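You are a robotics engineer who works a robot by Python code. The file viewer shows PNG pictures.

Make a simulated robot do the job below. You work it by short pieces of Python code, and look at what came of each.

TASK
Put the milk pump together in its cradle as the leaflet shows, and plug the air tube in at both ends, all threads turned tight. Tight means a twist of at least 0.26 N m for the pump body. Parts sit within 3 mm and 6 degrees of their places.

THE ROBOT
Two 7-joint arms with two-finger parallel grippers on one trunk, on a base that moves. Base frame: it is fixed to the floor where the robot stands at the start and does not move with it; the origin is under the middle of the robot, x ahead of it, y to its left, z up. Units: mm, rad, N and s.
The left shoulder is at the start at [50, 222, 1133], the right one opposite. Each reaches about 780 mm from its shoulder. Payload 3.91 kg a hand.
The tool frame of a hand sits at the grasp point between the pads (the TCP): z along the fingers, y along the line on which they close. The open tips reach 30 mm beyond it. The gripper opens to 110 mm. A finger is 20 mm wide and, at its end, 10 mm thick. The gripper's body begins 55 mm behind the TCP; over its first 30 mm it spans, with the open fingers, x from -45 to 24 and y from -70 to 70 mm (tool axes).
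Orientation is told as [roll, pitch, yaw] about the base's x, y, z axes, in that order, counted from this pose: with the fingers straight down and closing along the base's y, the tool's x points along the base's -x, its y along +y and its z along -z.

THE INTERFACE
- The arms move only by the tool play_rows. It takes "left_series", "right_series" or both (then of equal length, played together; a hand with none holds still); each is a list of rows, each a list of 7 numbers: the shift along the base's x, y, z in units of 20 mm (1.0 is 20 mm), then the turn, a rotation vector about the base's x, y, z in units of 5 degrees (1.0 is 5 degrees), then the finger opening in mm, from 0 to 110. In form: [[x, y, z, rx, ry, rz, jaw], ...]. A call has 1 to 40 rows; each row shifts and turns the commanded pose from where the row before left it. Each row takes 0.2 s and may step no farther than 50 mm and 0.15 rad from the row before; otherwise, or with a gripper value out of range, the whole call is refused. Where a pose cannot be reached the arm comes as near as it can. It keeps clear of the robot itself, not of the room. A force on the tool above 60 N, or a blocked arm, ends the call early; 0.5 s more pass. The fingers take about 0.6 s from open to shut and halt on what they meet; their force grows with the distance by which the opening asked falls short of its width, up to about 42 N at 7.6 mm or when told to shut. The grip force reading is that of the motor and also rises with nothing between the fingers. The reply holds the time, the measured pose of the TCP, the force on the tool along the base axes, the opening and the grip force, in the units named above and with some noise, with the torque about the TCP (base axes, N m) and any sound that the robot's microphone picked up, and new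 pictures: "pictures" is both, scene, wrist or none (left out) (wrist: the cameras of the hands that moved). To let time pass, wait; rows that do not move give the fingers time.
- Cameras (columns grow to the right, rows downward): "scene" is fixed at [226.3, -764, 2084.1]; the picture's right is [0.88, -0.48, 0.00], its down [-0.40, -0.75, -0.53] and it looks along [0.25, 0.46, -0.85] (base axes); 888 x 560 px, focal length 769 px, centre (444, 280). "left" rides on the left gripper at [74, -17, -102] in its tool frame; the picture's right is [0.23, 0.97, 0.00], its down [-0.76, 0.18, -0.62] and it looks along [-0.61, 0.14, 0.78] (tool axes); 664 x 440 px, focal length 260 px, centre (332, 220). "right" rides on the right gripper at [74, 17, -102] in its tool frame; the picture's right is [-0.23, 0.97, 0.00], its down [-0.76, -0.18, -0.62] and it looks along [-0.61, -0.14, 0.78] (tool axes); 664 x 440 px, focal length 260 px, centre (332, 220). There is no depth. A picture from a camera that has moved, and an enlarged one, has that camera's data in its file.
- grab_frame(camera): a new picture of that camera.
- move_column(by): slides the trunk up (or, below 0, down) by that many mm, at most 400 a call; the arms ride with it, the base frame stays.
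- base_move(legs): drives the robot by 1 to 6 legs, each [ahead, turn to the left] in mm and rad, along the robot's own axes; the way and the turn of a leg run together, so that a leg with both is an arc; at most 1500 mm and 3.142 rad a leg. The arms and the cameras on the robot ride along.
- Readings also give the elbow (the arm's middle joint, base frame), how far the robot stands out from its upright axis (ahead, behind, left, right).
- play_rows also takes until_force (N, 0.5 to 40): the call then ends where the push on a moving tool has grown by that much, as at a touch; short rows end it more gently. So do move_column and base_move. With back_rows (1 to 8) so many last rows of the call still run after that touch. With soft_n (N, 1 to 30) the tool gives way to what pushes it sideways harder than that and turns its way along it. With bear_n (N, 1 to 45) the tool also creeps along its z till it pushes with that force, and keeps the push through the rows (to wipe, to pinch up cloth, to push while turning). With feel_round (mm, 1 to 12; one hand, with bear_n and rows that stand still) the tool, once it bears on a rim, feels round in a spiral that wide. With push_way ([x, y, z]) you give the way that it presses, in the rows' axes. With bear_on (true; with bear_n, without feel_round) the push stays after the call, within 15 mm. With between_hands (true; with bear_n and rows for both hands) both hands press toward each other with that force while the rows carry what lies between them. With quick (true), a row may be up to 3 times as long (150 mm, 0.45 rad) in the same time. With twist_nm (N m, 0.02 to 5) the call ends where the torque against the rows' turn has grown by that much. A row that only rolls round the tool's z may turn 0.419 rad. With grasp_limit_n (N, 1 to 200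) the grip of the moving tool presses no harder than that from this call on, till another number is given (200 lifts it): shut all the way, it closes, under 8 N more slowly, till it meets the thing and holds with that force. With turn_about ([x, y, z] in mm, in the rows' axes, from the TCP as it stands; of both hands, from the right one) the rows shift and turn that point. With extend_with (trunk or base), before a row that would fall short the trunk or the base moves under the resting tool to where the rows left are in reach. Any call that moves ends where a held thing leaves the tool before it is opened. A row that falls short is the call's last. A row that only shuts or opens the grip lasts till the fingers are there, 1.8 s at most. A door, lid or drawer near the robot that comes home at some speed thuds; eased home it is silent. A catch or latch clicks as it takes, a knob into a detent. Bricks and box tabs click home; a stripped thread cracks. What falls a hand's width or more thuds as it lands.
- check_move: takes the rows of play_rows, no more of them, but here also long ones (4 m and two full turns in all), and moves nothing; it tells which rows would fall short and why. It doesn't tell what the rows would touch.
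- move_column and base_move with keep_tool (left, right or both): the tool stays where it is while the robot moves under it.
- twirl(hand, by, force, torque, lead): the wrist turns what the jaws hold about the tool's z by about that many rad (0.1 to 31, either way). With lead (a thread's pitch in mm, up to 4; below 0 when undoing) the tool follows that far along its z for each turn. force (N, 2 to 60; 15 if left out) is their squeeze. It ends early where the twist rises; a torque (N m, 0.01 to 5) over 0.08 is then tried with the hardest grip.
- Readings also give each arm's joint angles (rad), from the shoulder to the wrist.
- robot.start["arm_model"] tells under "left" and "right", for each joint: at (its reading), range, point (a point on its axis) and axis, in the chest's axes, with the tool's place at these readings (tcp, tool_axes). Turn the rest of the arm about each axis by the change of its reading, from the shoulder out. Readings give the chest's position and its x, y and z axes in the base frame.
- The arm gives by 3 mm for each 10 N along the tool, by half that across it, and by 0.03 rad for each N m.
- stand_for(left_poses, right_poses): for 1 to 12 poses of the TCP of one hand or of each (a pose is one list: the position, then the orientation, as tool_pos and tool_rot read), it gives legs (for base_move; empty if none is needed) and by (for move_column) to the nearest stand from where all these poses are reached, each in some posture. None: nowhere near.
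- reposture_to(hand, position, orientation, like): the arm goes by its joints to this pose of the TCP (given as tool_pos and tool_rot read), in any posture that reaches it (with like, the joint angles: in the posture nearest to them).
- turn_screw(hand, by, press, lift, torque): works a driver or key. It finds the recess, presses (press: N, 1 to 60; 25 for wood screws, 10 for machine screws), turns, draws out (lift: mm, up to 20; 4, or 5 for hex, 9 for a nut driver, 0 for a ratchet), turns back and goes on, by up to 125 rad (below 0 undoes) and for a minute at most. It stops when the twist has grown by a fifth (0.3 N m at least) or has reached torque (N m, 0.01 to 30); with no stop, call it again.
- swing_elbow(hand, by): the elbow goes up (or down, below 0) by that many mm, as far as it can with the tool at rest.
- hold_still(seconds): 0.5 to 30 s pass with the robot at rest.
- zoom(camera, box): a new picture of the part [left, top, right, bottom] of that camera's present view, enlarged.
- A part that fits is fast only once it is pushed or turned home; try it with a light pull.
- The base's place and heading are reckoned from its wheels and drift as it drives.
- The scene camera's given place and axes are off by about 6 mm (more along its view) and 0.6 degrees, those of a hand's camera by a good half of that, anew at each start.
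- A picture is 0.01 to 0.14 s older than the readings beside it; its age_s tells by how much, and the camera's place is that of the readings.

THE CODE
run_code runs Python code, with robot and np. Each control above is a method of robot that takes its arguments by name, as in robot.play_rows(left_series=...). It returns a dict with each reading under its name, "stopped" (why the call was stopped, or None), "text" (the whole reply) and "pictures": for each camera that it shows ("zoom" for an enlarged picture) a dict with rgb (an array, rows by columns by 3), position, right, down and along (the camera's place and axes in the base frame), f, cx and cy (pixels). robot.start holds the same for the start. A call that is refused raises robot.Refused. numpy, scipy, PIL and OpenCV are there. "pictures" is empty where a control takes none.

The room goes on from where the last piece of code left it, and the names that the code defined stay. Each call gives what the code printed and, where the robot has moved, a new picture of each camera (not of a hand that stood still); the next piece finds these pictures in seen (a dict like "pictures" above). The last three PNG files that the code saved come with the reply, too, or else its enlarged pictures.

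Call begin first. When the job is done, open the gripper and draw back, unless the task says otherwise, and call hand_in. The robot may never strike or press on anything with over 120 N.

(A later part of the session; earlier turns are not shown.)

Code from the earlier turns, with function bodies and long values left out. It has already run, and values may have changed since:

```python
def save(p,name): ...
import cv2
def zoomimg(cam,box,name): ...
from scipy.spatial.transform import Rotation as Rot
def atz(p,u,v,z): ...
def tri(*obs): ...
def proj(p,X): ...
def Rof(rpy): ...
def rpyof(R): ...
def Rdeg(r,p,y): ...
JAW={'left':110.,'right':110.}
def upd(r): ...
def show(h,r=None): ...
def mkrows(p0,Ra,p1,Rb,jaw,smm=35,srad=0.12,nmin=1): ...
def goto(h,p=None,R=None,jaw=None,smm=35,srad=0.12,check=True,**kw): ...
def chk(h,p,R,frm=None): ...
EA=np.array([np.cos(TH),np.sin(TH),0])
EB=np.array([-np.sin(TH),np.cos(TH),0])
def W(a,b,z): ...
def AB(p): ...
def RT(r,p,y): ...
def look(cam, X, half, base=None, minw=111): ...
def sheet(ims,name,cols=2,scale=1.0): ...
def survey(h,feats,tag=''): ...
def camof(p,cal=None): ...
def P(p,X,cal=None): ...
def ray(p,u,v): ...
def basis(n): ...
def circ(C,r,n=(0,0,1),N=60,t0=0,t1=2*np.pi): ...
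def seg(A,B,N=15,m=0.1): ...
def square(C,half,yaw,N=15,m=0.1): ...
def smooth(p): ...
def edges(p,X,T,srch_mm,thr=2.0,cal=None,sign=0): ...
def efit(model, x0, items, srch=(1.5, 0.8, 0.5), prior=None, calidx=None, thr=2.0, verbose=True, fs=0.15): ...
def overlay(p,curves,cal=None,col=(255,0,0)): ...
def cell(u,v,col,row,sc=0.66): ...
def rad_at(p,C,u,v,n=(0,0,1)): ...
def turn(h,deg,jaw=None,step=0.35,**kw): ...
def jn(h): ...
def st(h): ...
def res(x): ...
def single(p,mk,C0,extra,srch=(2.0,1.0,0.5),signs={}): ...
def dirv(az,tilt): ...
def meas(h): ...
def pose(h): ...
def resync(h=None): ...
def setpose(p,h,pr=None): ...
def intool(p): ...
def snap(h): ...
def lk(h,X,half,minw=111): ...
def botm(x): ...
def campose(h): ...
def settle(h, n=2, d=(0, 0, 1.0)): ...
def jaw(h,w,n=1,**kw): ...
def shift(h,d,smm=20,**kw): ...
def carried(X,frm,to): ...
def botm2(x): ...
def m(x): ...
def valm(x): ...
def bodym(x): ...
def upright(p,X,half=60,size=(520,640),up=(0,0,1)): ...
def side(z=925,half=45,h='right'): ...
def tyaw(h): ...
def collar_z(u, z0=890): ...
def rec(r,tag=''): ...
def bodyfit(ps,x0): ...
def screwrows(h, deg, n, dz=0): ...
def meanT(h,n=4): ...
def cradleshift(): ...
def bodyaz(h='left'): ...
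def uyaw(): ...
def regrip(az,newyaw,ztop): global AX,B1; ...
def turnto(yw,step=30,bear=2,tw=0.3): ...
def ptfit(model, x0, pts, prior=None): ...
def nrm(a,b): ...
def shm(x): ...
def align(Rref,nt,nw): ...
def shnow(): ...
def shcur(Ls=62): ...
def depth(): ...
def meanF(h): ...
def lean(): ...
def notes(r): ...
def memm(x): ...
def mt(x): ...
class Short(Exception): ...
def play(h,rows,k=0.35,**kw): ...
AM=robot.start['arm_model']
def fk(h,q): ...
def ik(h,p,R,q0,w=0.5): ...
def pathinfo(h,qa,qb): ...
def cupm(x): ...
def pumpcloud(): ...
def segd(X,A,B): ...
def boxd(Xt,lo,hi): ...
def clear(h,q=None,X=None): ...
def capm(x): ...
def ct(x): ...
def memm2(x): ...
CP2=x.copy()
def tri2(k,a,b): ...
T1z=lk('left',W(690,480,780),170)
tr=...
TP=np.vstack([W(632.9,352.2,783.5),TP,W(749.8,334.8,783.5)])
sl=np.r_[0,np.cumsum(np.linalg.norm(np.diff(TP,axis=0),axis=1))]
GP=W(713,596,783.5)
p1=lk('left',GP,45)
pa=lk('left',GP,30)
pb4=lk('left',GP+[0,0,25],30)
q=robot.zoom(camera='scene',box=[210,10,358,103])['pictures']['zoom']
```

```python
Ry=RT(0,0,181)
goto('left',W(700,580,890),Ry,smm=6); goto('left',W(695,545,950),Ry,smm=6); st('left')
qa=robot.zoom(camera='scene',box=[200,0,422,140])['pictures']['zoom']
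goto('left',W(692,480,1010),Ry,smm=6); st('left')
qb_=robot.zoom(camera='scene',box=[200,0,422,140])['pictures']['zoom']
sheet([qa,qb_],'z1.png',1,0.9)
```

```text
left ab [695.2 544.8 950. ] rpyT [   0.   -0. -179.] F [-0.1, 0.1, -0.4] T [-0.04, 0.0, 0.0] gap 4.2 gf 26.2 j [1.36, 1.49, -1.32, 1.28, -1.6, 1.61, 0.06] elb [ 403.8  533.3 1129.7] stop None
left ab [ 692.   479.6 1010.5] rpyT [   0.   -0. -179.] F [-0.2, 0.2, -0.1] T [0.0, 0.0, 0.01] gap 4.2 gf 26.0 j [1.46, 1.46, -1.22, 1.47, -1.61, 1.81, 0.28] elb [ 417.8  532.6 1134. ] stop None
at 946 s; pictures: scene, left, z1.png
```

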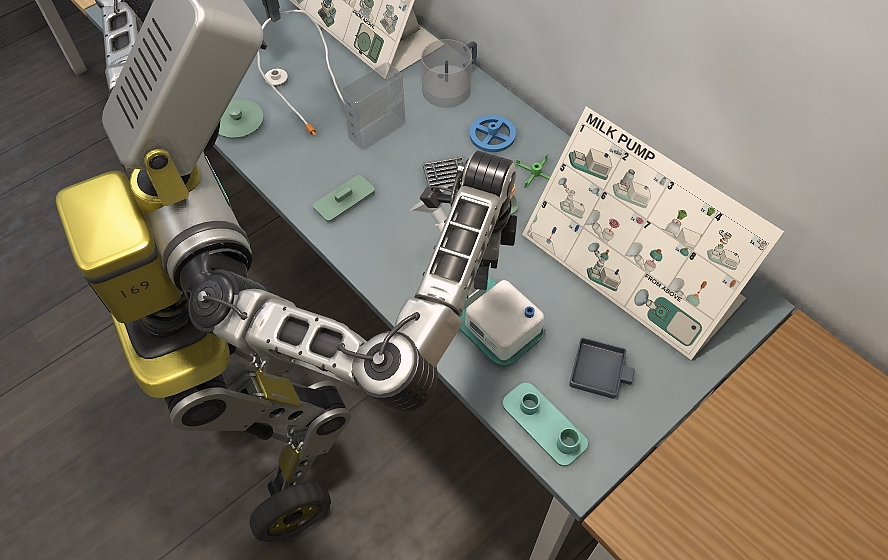

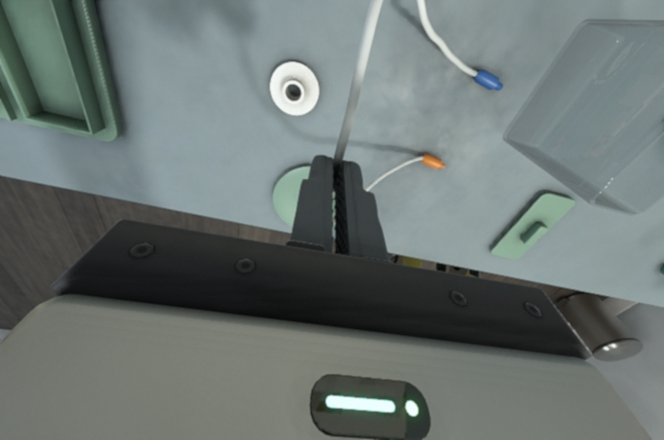

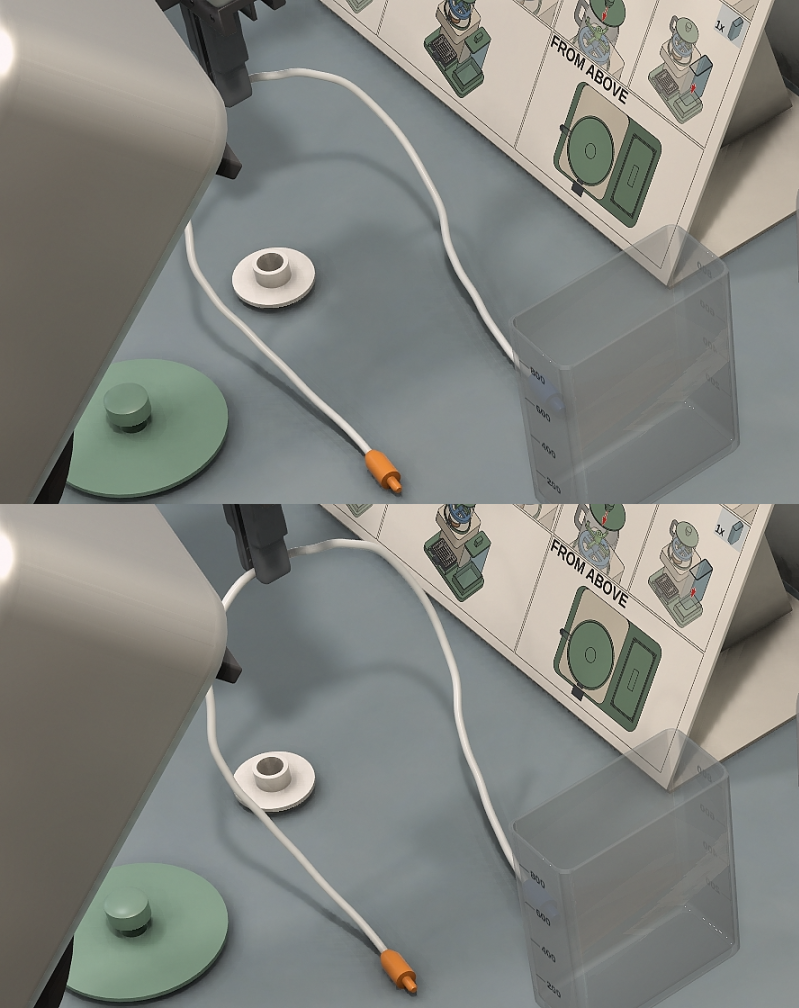

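```python
goto('left',W(690,425,1055),Ry,smm=6); st('left')
r=upd(robot.move_column(by=50)); r=upd(robot.move_column(by=45)); resync(); st('left'); print(notes(r),r['trunk travel left (down, up)'])
qa=robot.zoom(camera='scene',box=[200,0,422,140])['pictures']['zoom']
goto('left',W(690,410,1190),Ry,smm=6); upd(robot.hold_still(seconds=2)); st('left')
qb_=robot.zoom(camera='scene',box=[200,0,422,140])['pictures']['zoom']
sheet([qa,qb_],'z1.png',1,0.9)
```

```text
left ab [ 689.7  424.4 1054.5] rpyT [   0.   -0. -179.] F [-0.2, 0.4, -1.1] T [0.0, 0.02, 0.01] gap 4.2 gf 25.8 j [1.53, 1.37, -1.15, 1.56, -1.58, 1.95, 0.46] elb [ 439.9  518.4 1140.4] stop None
left ab [ 690.9  424.1 1148.5] rpyT [   0.1   -0.1 -178.8] F [1.0, 0.7, 0.5] T [0.01, -0.03, 0.01] gap 4.2 gf 25.8 j [1.58, 1.37, -1.22, 1.56, -1.57, 1.94, 0.46] elb [ 439.8  519.1 1235.1] stop None
[] [-471.0, 12.0]
left ab [ 689.5  410.3 1190.6] rpyT [   0.   -0. -179.] F [0.1, 0.5, -0.9] T [0.01, -0.01, 0.0] gap 4.2 gf 26.1 j [1.81, 1.31, -1.36, 1.53, -1.52, 2.02, 0.5] elb [ 450.2  512.3 1255.7] stop None
at 957 s; pictures: scene, right, left, z1.png
```

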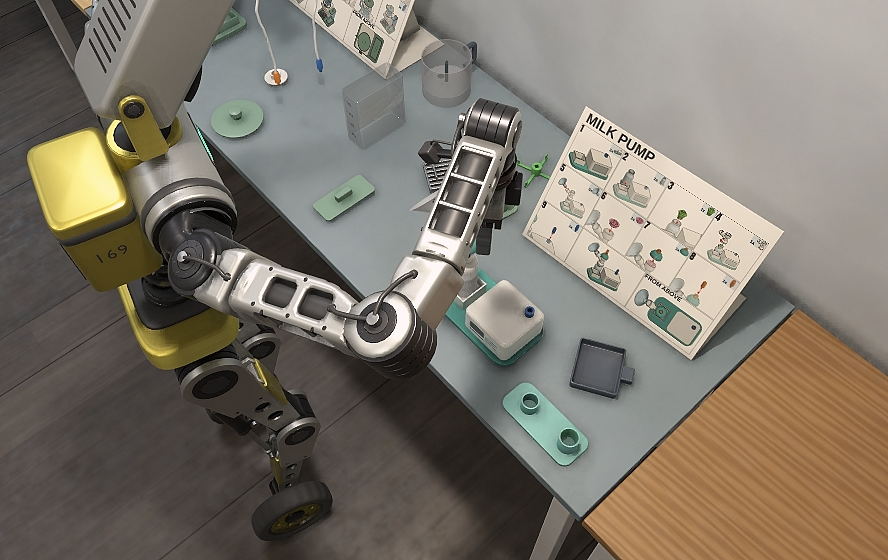

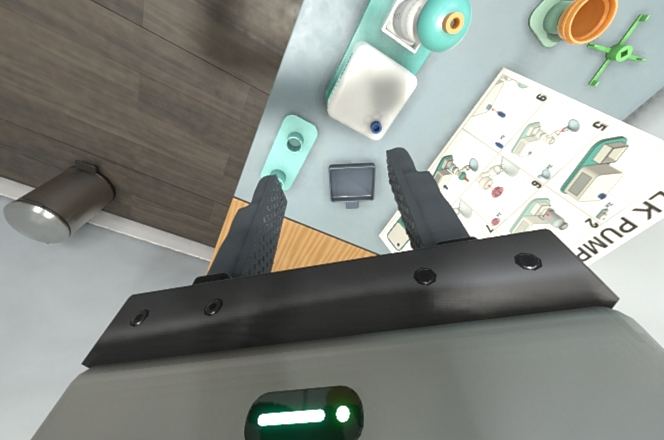

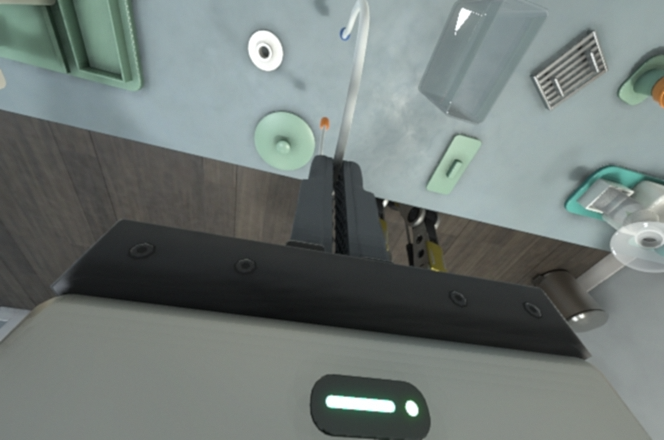

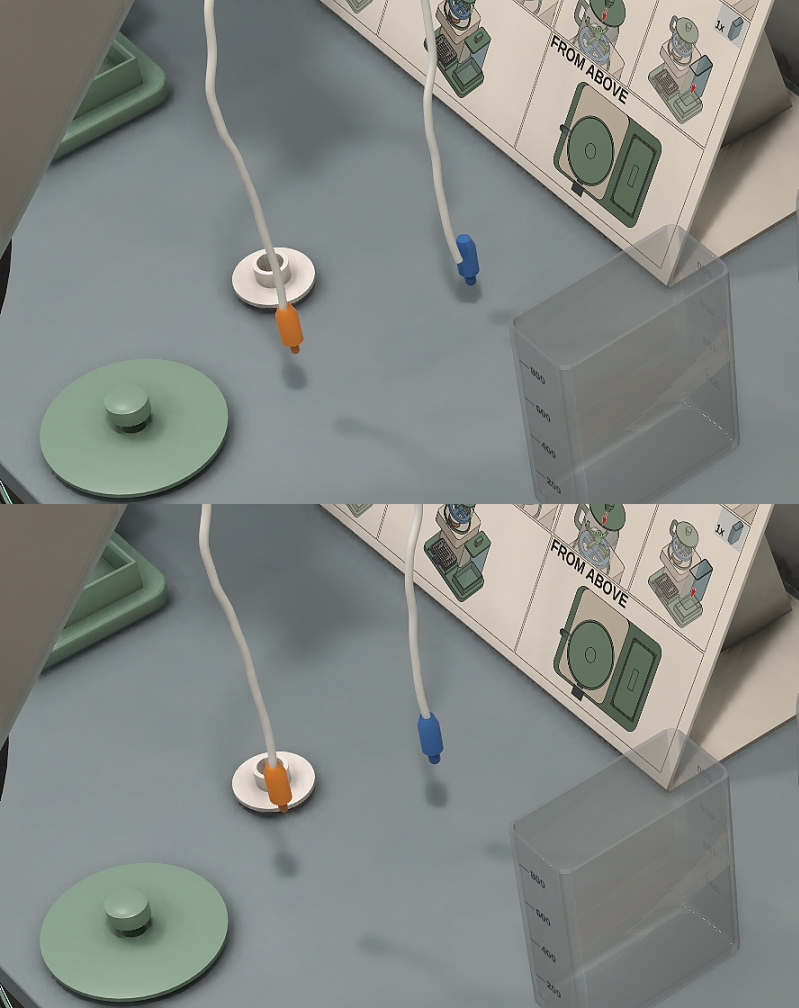

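```python
def Rl(yaw,lean):
    u=np.cos(np.radians(yaw-180))*EA+np.sin(np.radians(yaw-180))*EB
    return Rot.from_rotvec(-np.radians(lean)*u).as_matrix()@RT(0,0,yaw)
def chkpath(h,wps):
    p,R=pose(h); rows=[]
    for pp,RR in wps: rows+=mkrows(p,R,pp,RR,JAW[h],60,0.25); p,R=np.array(pp),RR
    print(robot.check_move(**{h+'_series':rows})['text'])
wp=[(W(700,380,1230),Rl(215,30)),(W(700,330,1330),Rl(225,55))]
chkpath('left',wp)
for pp,RR in wp: goto('left',pp,RR,smm=7,srad=0.05); st('left')
upd(robot.hold_still(seconds=2))
q=robot.zoom(camera='scene',box=[220,0,442,140])['pictures']['zoom'];save(q,'z1.png')
```

```text
every row is in reach
left ab [ 700.1  379.5 1230.2] rpyT [  29.9   -0.  -145.1] F [0.1, -0.2, -0.5] T [0.0, -0.01, -0.04] gap 4.2 gf 25.5 j [1.78, 1.46, -1.24, 1.6, -1.26, 1.66, 1.09] elb [ 410.4  535.4 1245.3] stop None
left ab [ 700.   330.3 1329.8] rpyT [  55.     0.1 -135. ] F [-0.2, 0.4, 0.3] T [0.03, 0.02, -0.03] gap 4.2 gf 26.6 j [1.83, 1.51, -1.1, 1.75, -1.2, 1.34, 1.4] elb [ 394.8  538.4 1246.5] stop None
at 966 s; pictures: scene, left, z1.png
```

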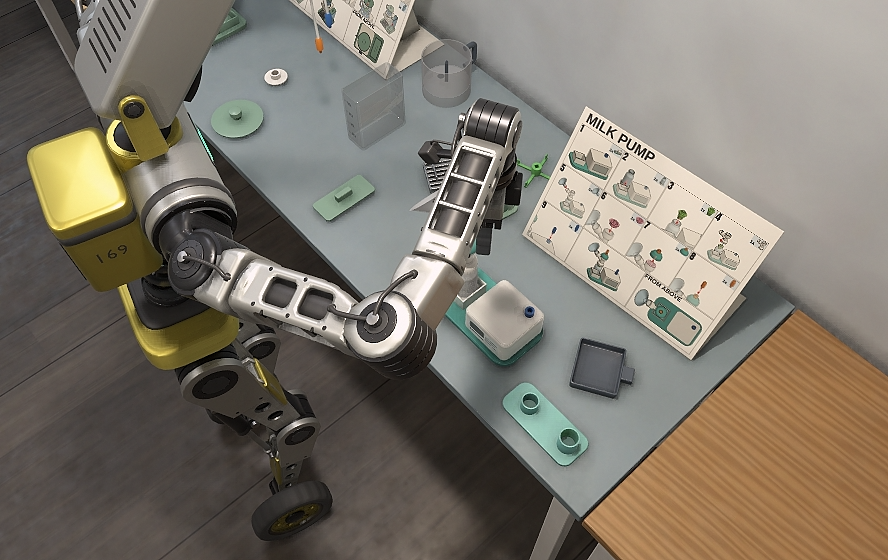

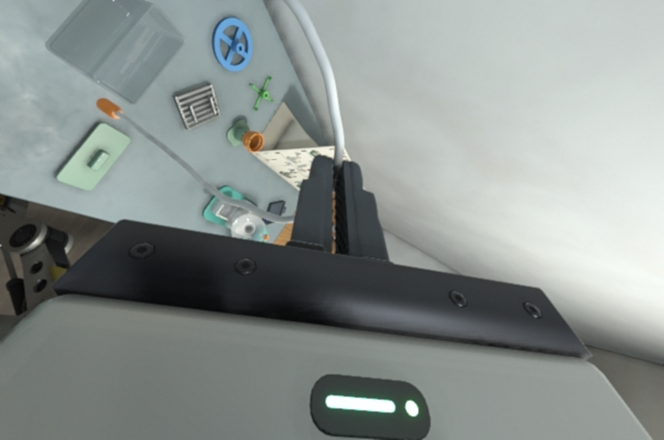

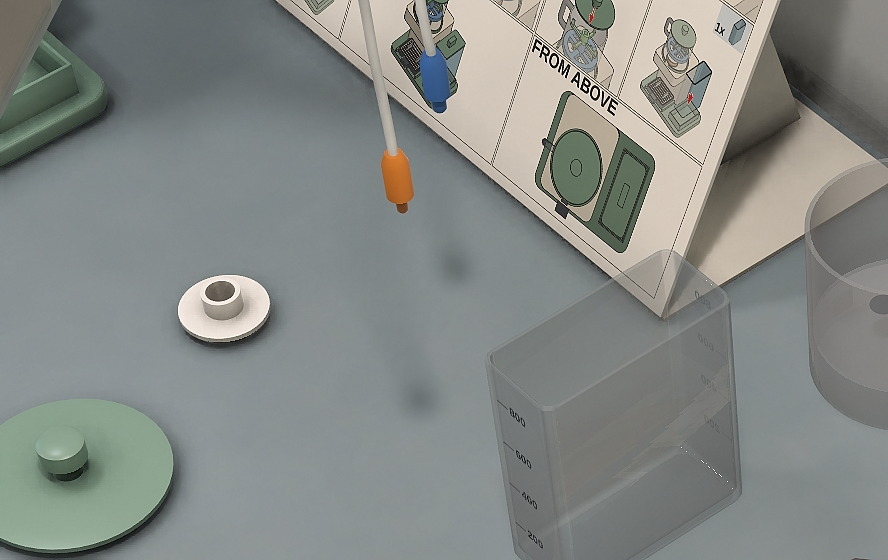

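```python
wp=[(W(690,260,1420),Rl(225,65))]
chkpath('left',wp)
for pp,RR in wp: goto('left',pp,RR,smm=7,srad=0.05); st('left')
for leg in([0,0.3],[0,0.25],[-150,0],[0,-0.35],[0,-0.35],[0,-0.3],[185,0],[0,0.3],[0,0.28]):
    r=upd(robot.base_move(legs=[leg])); 
    if r['stopped']: print(r['stopped']); break
upd(robot.hold_still(seconds=3)); resync(); print(notes(r),AB(r['chest position']),r['robot x, y, heading']); st('left'); st('right')
```

```text
every row is in reach
left ab [ 689.8  259.1 1420.1] rpyT [  64.9    0.1 -134.9] F [-0.1, -0.2, -0.7] T [-0.02, 0.03, 0.05] gap 4.2 gf 26.3 j [2.04, 1.31, -1.12, 1.76, -1.29, 1.29, 1.66] elb [ 440.9  513.8 1277.7] stop None
[] [ 184.1 -104.  1229.8] [201.2, -59.5, 0.099]
left ab [ 655.7  157.3 1418.8] rpyT [  64.8    0.4 -127.7] F [-0.1, 1.3, -0.8] T [-0.05, -0.01, 0.01] gap 4.2 gf 26.2 j [2.03, 1.32, -1.11, 1.77, -1.29, 1.29, 1.66] elb [ 378.4  381.3 1278.7] stop None
right ab [ 567.7 -455.2 1193.6] rpyT [ -0.2  -0.1 -42.8] F [0.0, 0.8, -0.6] T [-0.03, 0.02, -0.01] gap 59.7 gf 0.0 j [2.07, 1.03, -1.72, 1.72, -1.28, 1.82, -1.82] elb [ 326.1 -594.5 1310.3] stop None
at 989 s; pictures: scene, right, left
```

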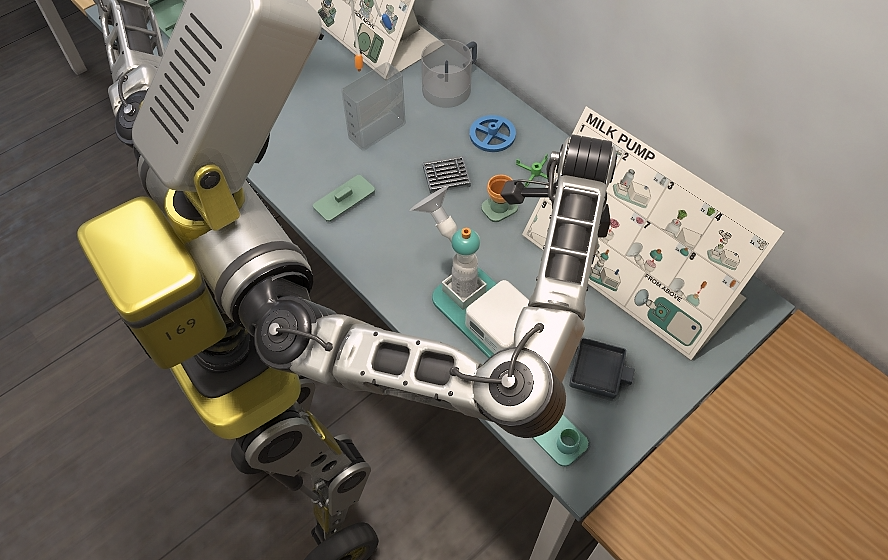

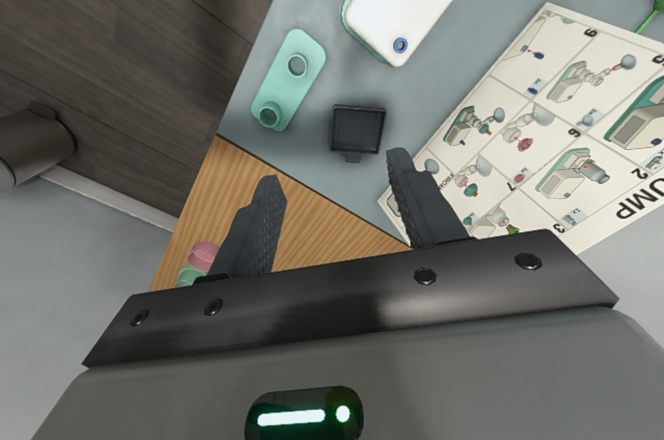

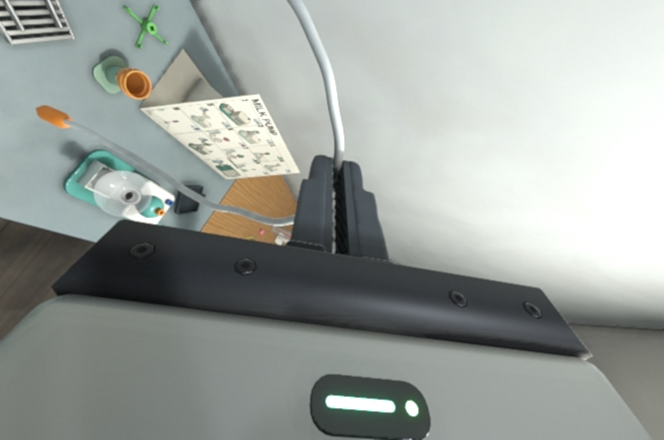

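```python
st('left'); st('right')
```

```text
left ab [ 655.7  157.3 1418.8] rpyT [  64.8    0.4 -127.7] F [-0.1, 1.3, -0.8] T [-0.05, -0.01, 0.01] gap 4.2 gf 26.2 j [2.03, 1.32, -1.11, 1.77, -1.29, 1.29, 1.66] elb [ 378.4  381.3 1278.7] stop None
right ab [ 567.7 -455.2 1193.6] rpyT [ -0.2  -0.1 -42.8] F [0.0, 0.8, -0.6] T [-0.03, 0.02, -0.01] gap 59.7 gf 0.0 j [2.07, 1.03, -1.72, 1.72, -1.28, 1.82, -1.82] elb [ 326.1 -594.5 1310.3] stop None
at 989 s; pictures: none, as the robot has not moved
```

```python
sc=robot.grab_frame(camera='scene')['pictures']['scene']; save(sc,'sc.png')
l=snap('left'); r_=snap('right'); sheet([l,r_],'lr.png')
```

```text
at 992 s; pictures: sc.png, lr.png
```

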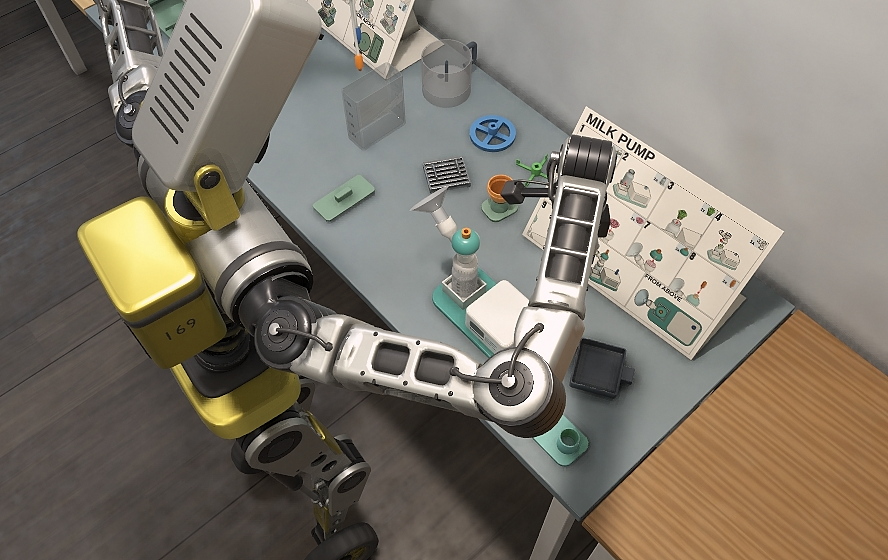

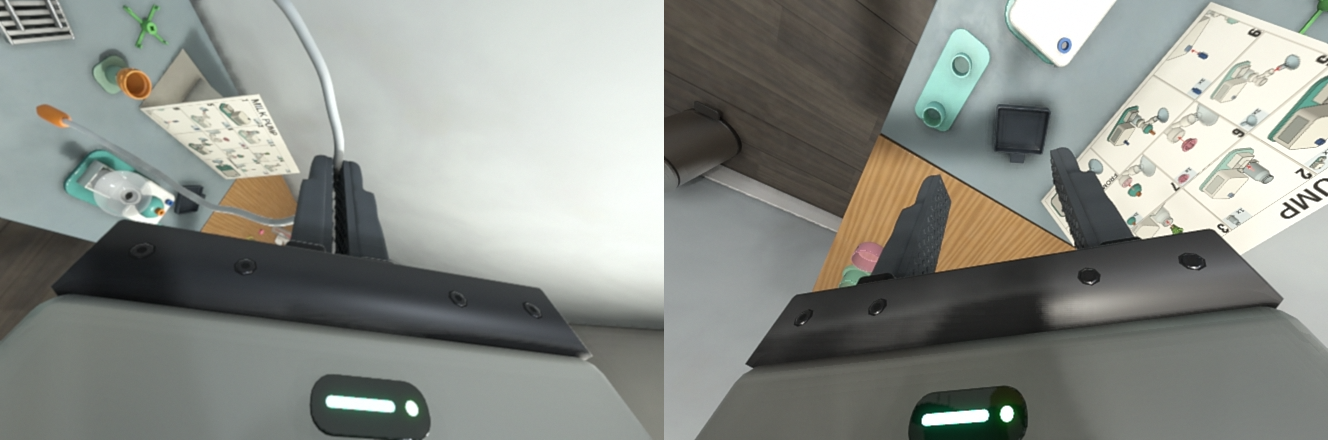

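```python
Rg=RT(0,75,-90)
print([AB(Rg[:,i]).round(2) for i in range(3)])
chkpath('right',[(W(590,-400,1130),Rg),(W(598,-300,1050),Rg),(W(598,-245,1012),Rg),(W(598,-245,1100),Rg),(W(590,-135,1100),Rg)])
q=jn('right')
for p,R in [(W(590,-400,1130),Rg),(W(598,-300,1050),Rg),(W(598,-245,1012),Rg),(W(590,-135,1100),Rg),(W(629,-388,940),RT(0,65,-90)),(W(629,-388,888),RT(0,65,-90))]:
    q,e=ik('right',p,R,q); pp,RR,pts=fk('right',q); print(AB(p),q.round(2),round(e,1),'elb',AB(pts[3]).round(),'wr',AB(pts[5]).round(),clear('right',q))
print(AM['right']['range'])
```

```text
[array([-0. ,  0.3,  1. ]), array([1., 0., 0.]), array([-0. ,  1. , -0.3])]
every row is in reach
[ 590. -400. 1130.] [ 1.6  1.2 -1.7  1.5 -0.2  1.4 -1.7] 0.0 elb [ 306. -612. 1224.] wr [ 590. -584. 1179.] {'upper': 401, 'fore': 339, 'wrist': 251, 'body': 247, 'box': 257, 'cam': 311}
[ 598. -300. 1050.] [ 1.4  1.  -1.7  1.6 -0.2  1.  -1.8] 0.0 elb [ 347. -591. 1193.] wr [ 598. -484. 1099.] {'upper': 386, 'fore': 213, 'wrist': 124, 'body': 122, 'box': 137, 'cam': 185}
[ 598. -245. 1012.] [ 1.3  0.9 -1.8  1.6 -0.2  0.9 -1.9] 0.0 elb [ 372. -571. 1171.] wr [ 598. -429. 1061.] {'upper': 365, 'fore': 147, 'wrist': 57, 'body': 59, 'box': 75, 'cam': 121}
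[ 590. -135. 1100.] [ 1.5  0.7 -1.8  1.8 -0.2  0.6 -1.6] 0.0 elb [ 418. -540. 1216.] wr [ 590. -319. 1149.] {'upper': 351, 'fore': 130, 'wrist': 75, 'body': 65, 'box': 59, 'cam': 152}
[ 629. -388.  940.] [ 1.3  0.8 -1.9  1.1 -0.3  1.3 -2. ] 0.0 elb [ 379. -565. 1164.] wr [ 629. -560. 1020.] {'upper': 358, 'fore': 265, 'wrist': 179, 'body': 178, 'box': 219, 'cam': 195}
[ 629. -388.  888.] [ 1.2  0.7 -1.8  0.9 -0.2  1.3 -2.1] 0.0 elb [ 392. -542. 1132.] wr [ 629. -560.  968.] {'upper': 329, 'fore': 258, 'wrist': 179, 'body': 178, 'box': 219, 'cam': 177}
[[-1.15192, 2.96706], [-0.40143, 2.56563], [-2.56563, 2.56563], [0.03491, 2.51327], [-2.86234, 2.86234], [-2.00713, 2.00713], [-3.00197, 3.00197]]
at 992 s; pictures: scene
```

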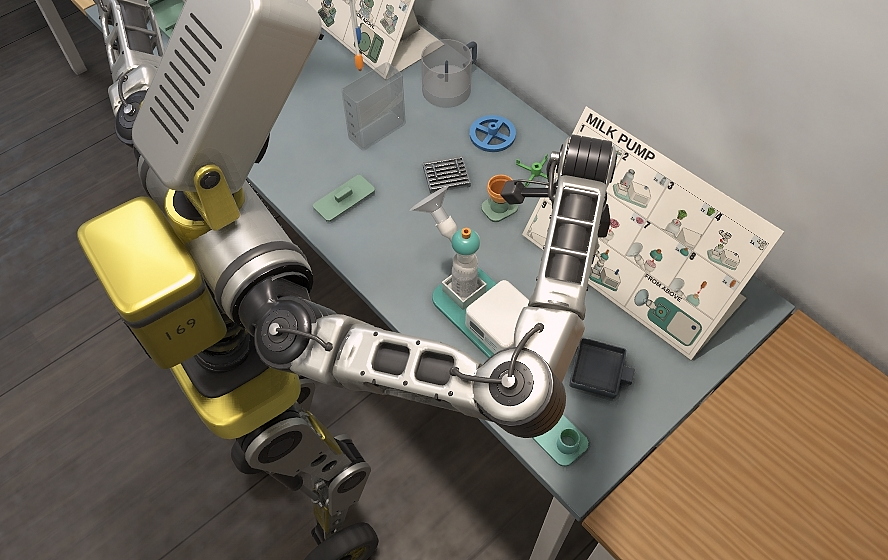

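```python
goto('right',W(590,-400,1130),Rg,jaw=50); st('right')
VP=[]
for p in [W(560,-300,1060),W(640,-300,1060),W(598,-275,1045)]:
    goto('right',p,Rg); settle('right',2); VP.append(lk('right',CP2,22))
st('right')
sheet([overlay(v,[circ(CP2,8),circ(CP2,4.4)]) for v in VP]+[snap('right')],'a.png')
```

```text
right ab [ 590.  -400.8 1130.2] rpyT [ -0.   75.  -90.1] F [0.6, 0.2, 0.0] T [0.03, -0.02, 0.01] gap 49.7 gf 0.0 j [1.51, 1.17, -1.66, 1.46, -0.25, 1.38, -1.67] elb [ 306.5 -611.9 1217.9] stop None
right ab [ 598.4 -276.3 1043.5] rpyT [ -0.1  75.2 -89.9] F [1.0, 0.2, -0.1] T [0.02, 0.0, -0.02] gap 49.7 gf 0.0 j [1.33, 0.96, -1.7, 1.6, -0.26, 0.98, -1.78] elb [ 356.6 -583.9 1183.5] stop None
at 1003 s; pictures: scene, right, a.png
```

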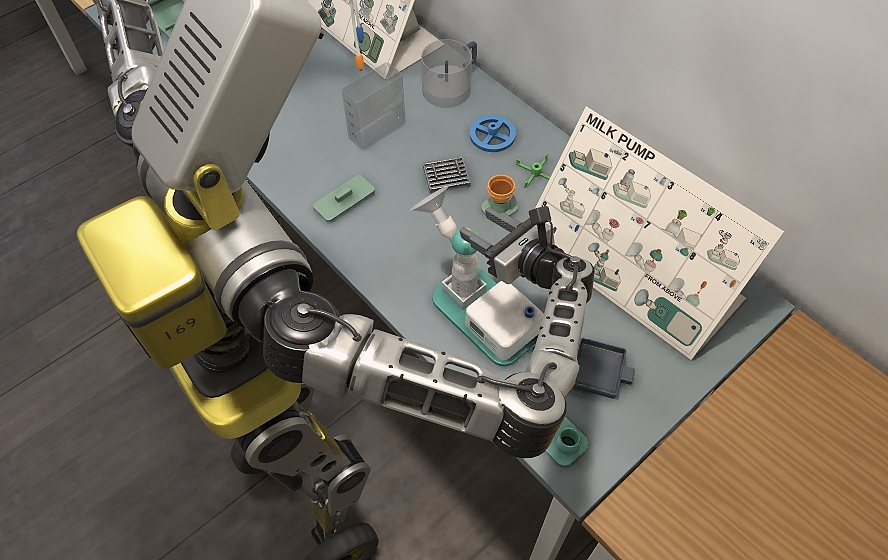

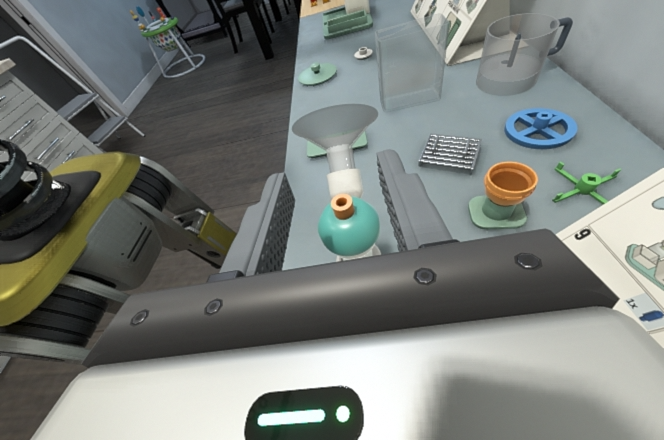

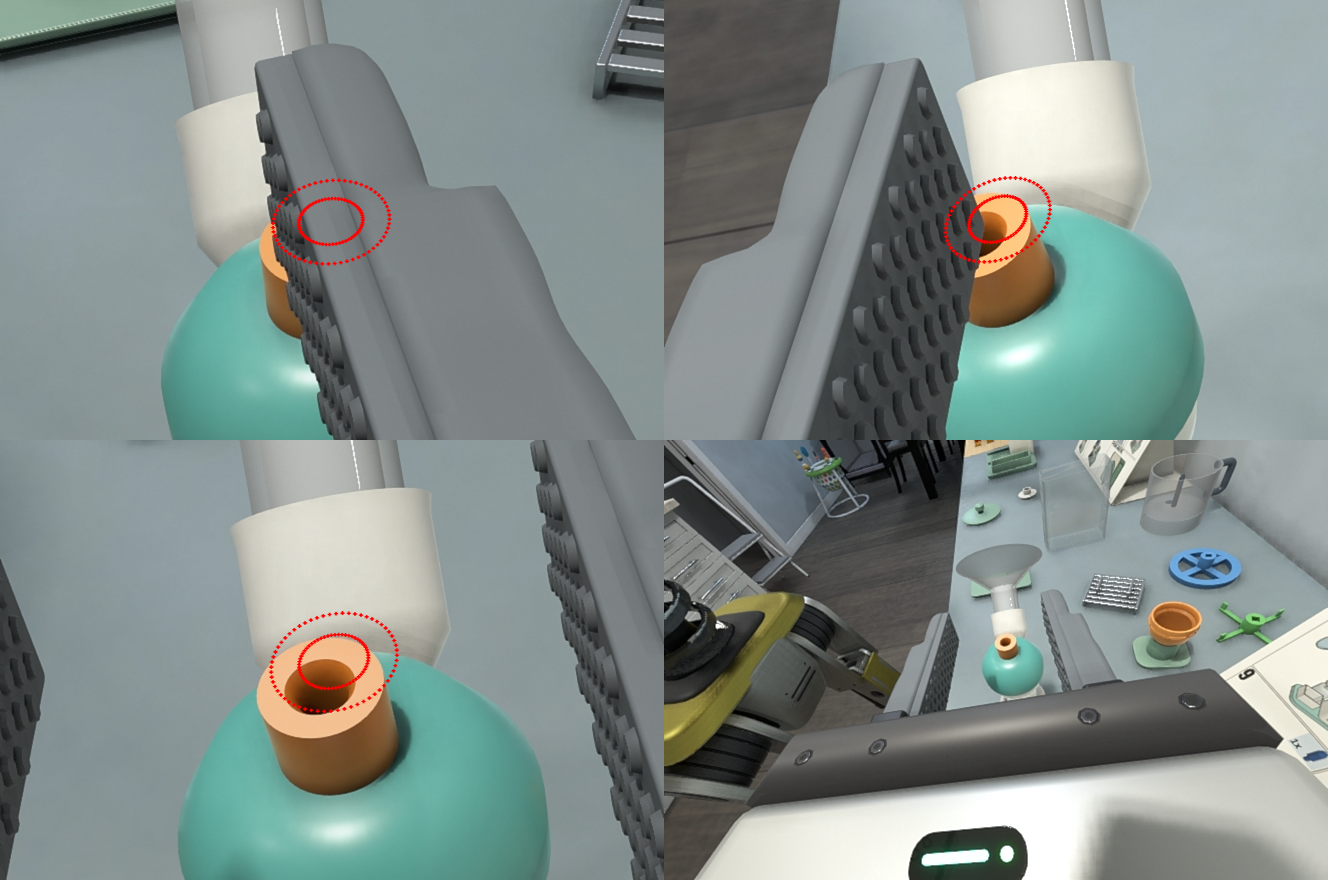

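```python
jaw('right',108,3)
VP=[VP[2]]
for p in [W(560,-290,1045),W(636,-290,1045),W(598,-330,1000)]:
    goto('right',p,Rg); settle('right',2); VP.append(lk('right',CP2,22))
goto('right',W(598,-300,1060),Rg)
X0=atz(VP[0],320,245,993.1); print(AB(X0))
x=efit(capm,X0,[(v,n) for v in VP for n in 'oi'],srch=(2.0,1.0,0.5)); CP3=x.copy(); print(AB(CP3))
sheet([overlay(v,[circ(CP3,8),circ(CP3,4.4)]) for v in VP],'a.png')
```

```text
[ 596.1 -228.8  993.1]
efit n/med mm [(60, 0.1), (60, 0.12), (38, 0.33), (34, 0.3), (42, 0.41), (45, 0.42), (60, 0.05), (60, 0.05)]
[ 596.1 -230.   994. ]
at 1012 s; pictures: scene, right, a.png
```

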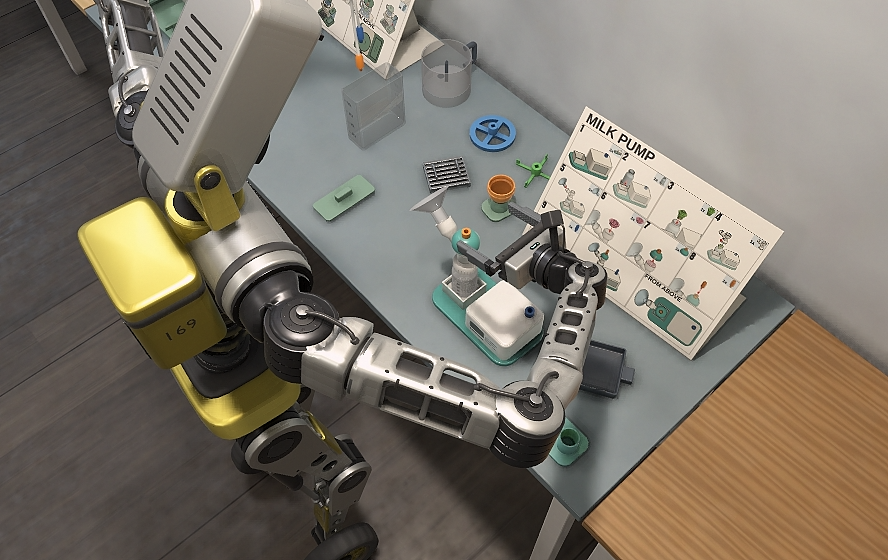

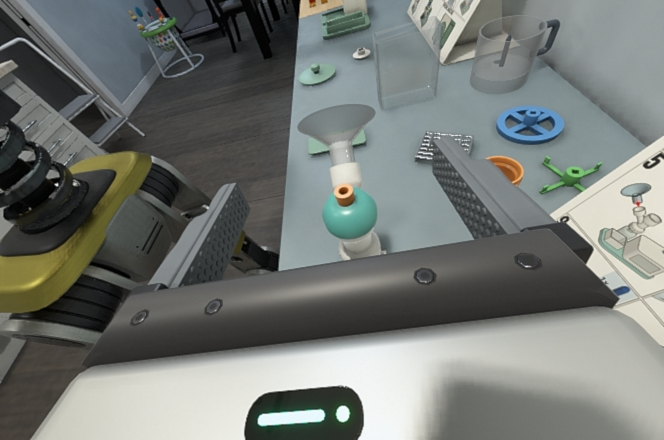

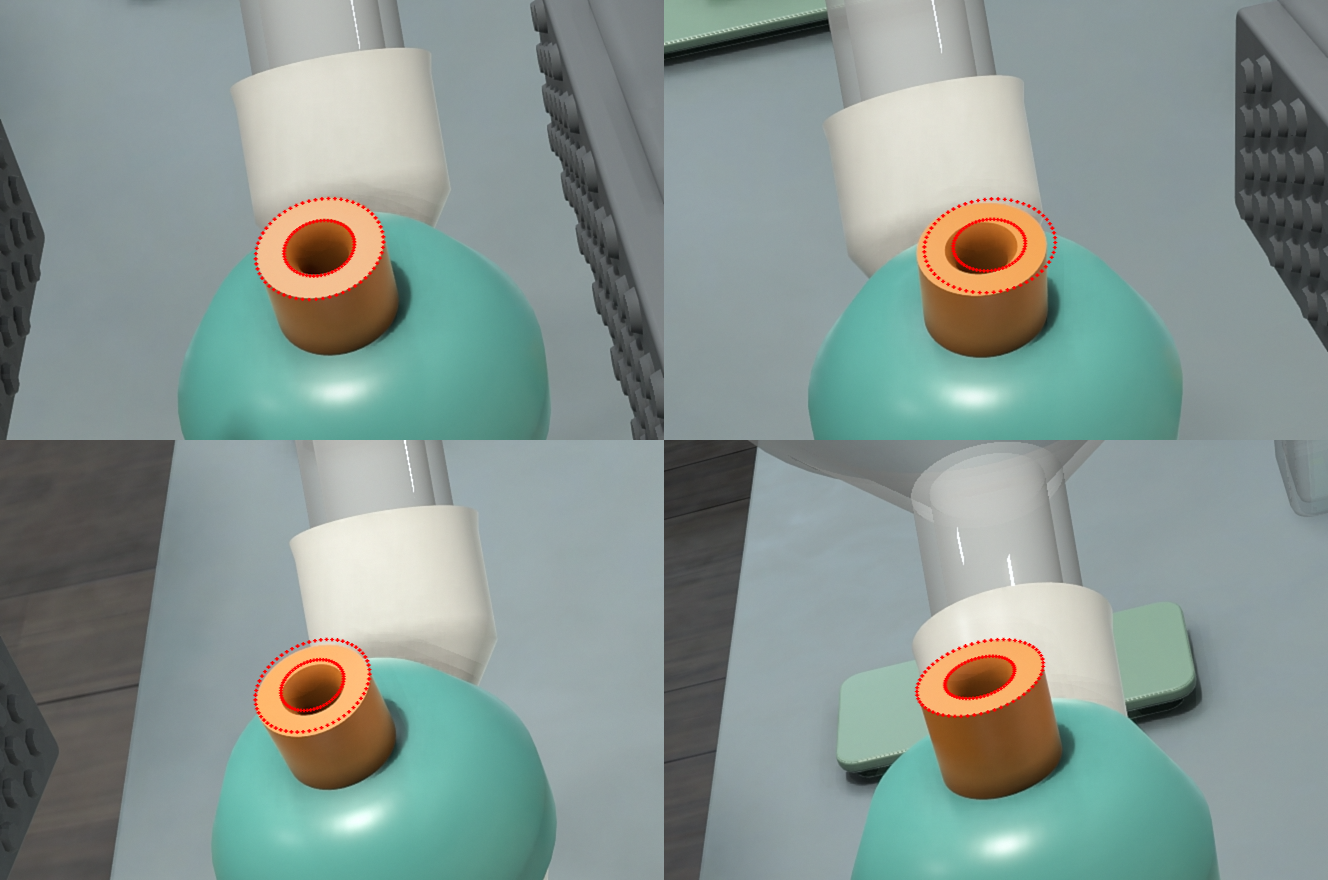

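```python
CP3=W(595.8,-229.7,993.6)
Rb=RT(0,65,-90); MP=W(627,-373.5,868)
goto('right',W(610,-430,1020),Rb)
VM=[]
for p in [W(590,-425,930),W(660,-425,930),W(627,-440,905),W(627,-400,915)]:
    goto('right',p,Rb); settle('right',2); VM.append(lk('right',MP,22))
st('right')
goto('right',W(610,-430,1020),Rb)
def motm(x): return {'o':circ(x[:3],9),'i':circ(x[:3],5.4)}
x=efit(motm,MP,[(v,n) for v in VM for n in 'oi'],srch=(2.0,1.0,0.5)); MP3=x.copy(); print(AB(MP3))
sheet([overlay(v,[circ(MP3,9),circ(MP3,5.4)]) for v in VM],'a.png')
```

```text
right ab [ 626.8 -400.5  915.8] rpyT [  0.1  64.9 -90.1] F [0.2, -0.3, -0.2] T [-0.01, 0.01, -0.01] gap 108.2 gf 0.0 j [1.18, 0.82, -1.75, 0.96, -0.32, 1.33, -2.06] elb [ 379.2 -556.1 1144.4] stop None
efit n/med mm [(31, 0.21), (30, 0.17), (32, 0.24), (34, 0.23), (19, 0.17), (24, 0.14), (32, 0.32), (28, 0.32)]
[ 626.9 -373.5  867.8]
at 1024 s; pictures: scene, right, a.png
```

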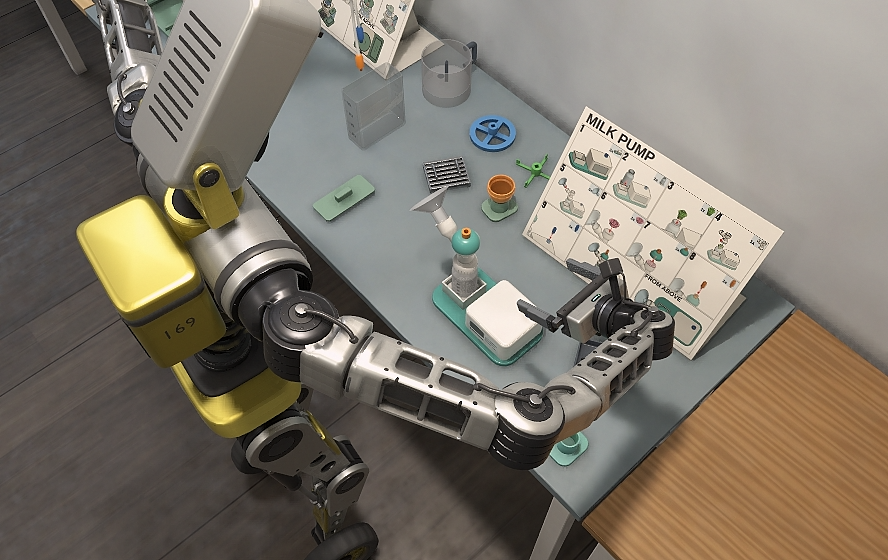

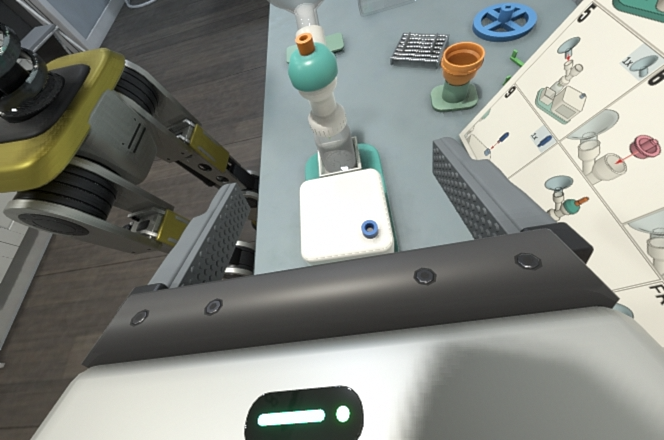

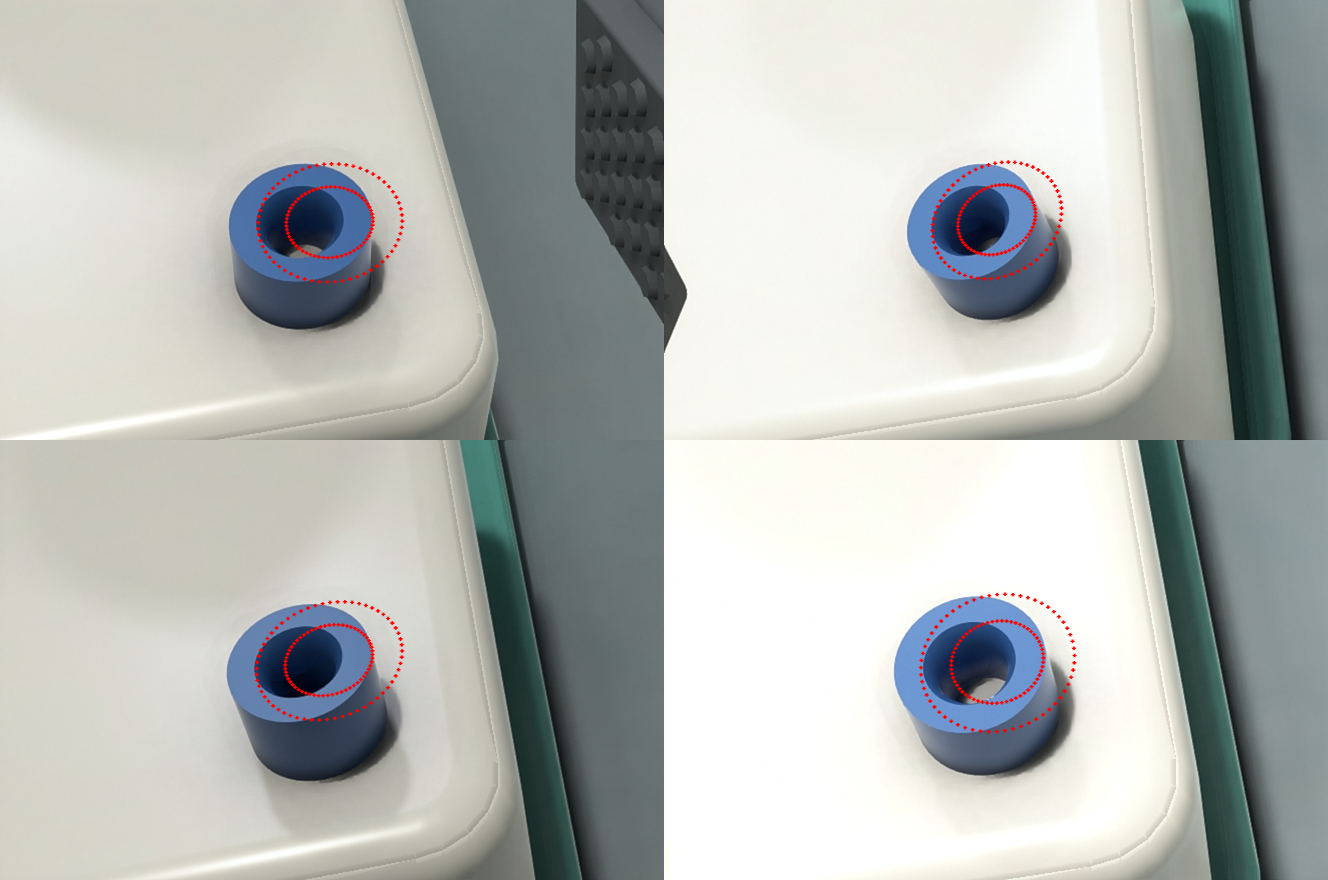

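```python
X0,e=tri((VM[0],301,222),(VM[1],971-664,221),(VM[2],298,663-440),(VM[3],970-664,664-440)); print(AB(X0),e)
x=efit(motm,X0,[(v,n) for v in VM for n in 'oi'],srch=(1.0,0.6,0.4)); MP3=x.copy(); print(AB(MP3))
sheet([overlay(v,[circ(MP3,9),circ(MP3,5.4)]) for v in VM],'a.png',scale=0.7)
pl,RL=pose('left'); print([AB(RL[:,i]).round(2) for i in range(3)])
chkpath('left',[(W(650,-40,1418),RL),(W(650,-60,1400),RL),(W(650,-130,1280),RL),(W(640,-250,1270),RL),(W(640,-330,1265),RL)])
q=jn('left')
for p,R in [(W(650,-40,1418),RL),(W(650,-60,1400),RL),(W(650,-130,1280),RL),(W(640,-250,1270),RL),(W(640,-330,1265),RL)]:
    q,e=ik('left',p,R,q); pp,RR,pts=fk('left',q); print(AB(p),q.round(2),round(e,1),'elb',AB(pts[3]).round(),'wr',AB(pts[5]).round(),clear('left',q))
```

```text
[ 623.4 -373.1  868. ] [0.2, 0.0, 0.3, 0.4]
efit n/med mm [(60, 0.15), (60, 0.16), (60, 0.08), (60, 0.04), (60, 0.08), (60, 0.07), (56, 0.23), (60, 0.22)]
[ 623.3 -372.9  867.9]
[array([0.6, 0.8, 0. ]), array([ 0.3, -0.3,  0.9]), array([ 0.7, -0.6, -0.4])]
every row is in reach
[ 650.  -40. 1418.] [ 2.1  0.9 -1.2  1.9 -1.6  1.2  2.3] 0.0 elb [ 464.  302. 1343.] wr [ 514.   65. 1499.] {'upper': 393, 'fore': 470, 'wrist': 412, 'body': 373, 'box': 412, 'cam': 441}
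[ 650.  -60. 1400.] [ 2.1  0.8 -1.2  2.  -1.7  1.2  2.3] 0.0 elb [ 472.  294. 1341.] wr [ 514.   45. 1481.] {'upper': 393, 'fore': 449, 'wrist': 388, 'body': 350, 'box': 390, 'cam': 416}
[ 650. -130. 1280.] [ 1.8  0.7 -1.4  2.2 -2.2  1.1  2.7] 0.0 elb [ 514.  257. 1300.] wr [ 514.  -25. 1361.] {'upper': 385, 'fore': 315, 'wrist': 253, 'body': 218, 'box': 263, 'cam': 278}
[ 640. -250. 1270.] [ 1.8  0.3 -1.4  1.9 -2.3  1.2  2.8] 0.0 elb [ 549.  138. 1315.] wr [ 504. -145. 1351.] {'upper': 345, 'fore': 282, 'wrist': 238, 'body': 205, 'box': 266, 'cam': 241}
[ 640. -330. 1265.] [ 1.8  0.  -1.5  1.6 -2.4  1.2  2.9] 0.0 elb [ 545.   59. 1316.] wr [ 504. -225. 1346.] {'upper': 305, 'fore': 268, 'wrist': 255, 'body': 227, 'box': 296, 'cam': 240}
at 1025 s; pictures: scene, a.png
```

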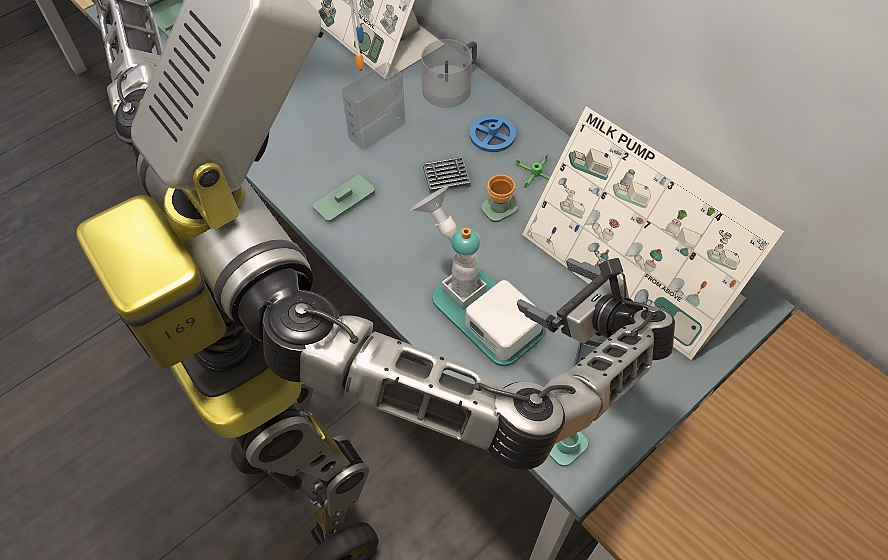

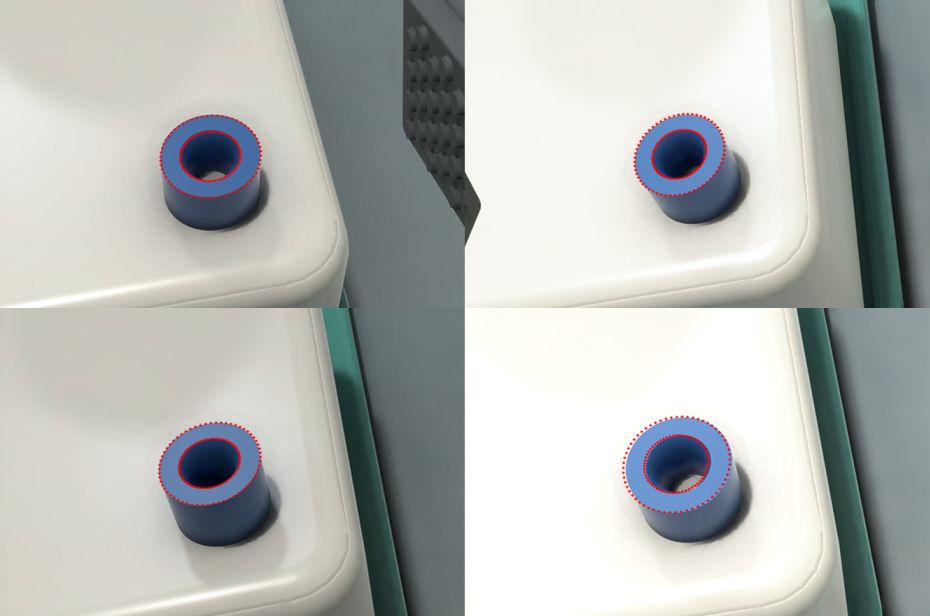

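```python
goto('left',W(650,-60,1415),RL,smm=10); st('left')
goto('right',W(590,-400,1120),Rg,jaw=70)
goto('right',W(590,-270,1120),Rg)
upd(robot.hold_still(seconds=4)); settle('right',1); st('right')
a1=snap('right'); l1=snap('left'); sheet([a1,l1],'a.png')
```

```text
left ab [ 650.5  -60.  1414.5] rpyT [  64.8    0.4 -127.8] F [0.5, 0.4, -0.2] T [0.0, -0.01, -0.02] gap 4.2 gf 25.8 j [2.1, 0.81, -1.23, 1.91, -1.68, 1.22, 2.3] elb [ 472.3  289.5 1345.5] stop None
right ab [ 590.3 -269.9 1119.6] rpyT [  0.5  75.2 -89.4] F [-0.4, -0.4, -0.3] T [-0.02, 0.02, -0.03] gap 70.2 gf 0.0 j [1.49, 1.03, -1.68, 1.74, -0.27, 0.96, -1.6] elb [ 345.5 -593.5 1218. ] stop None
at 1037 s; pictures: scene, right, left, a.png
```

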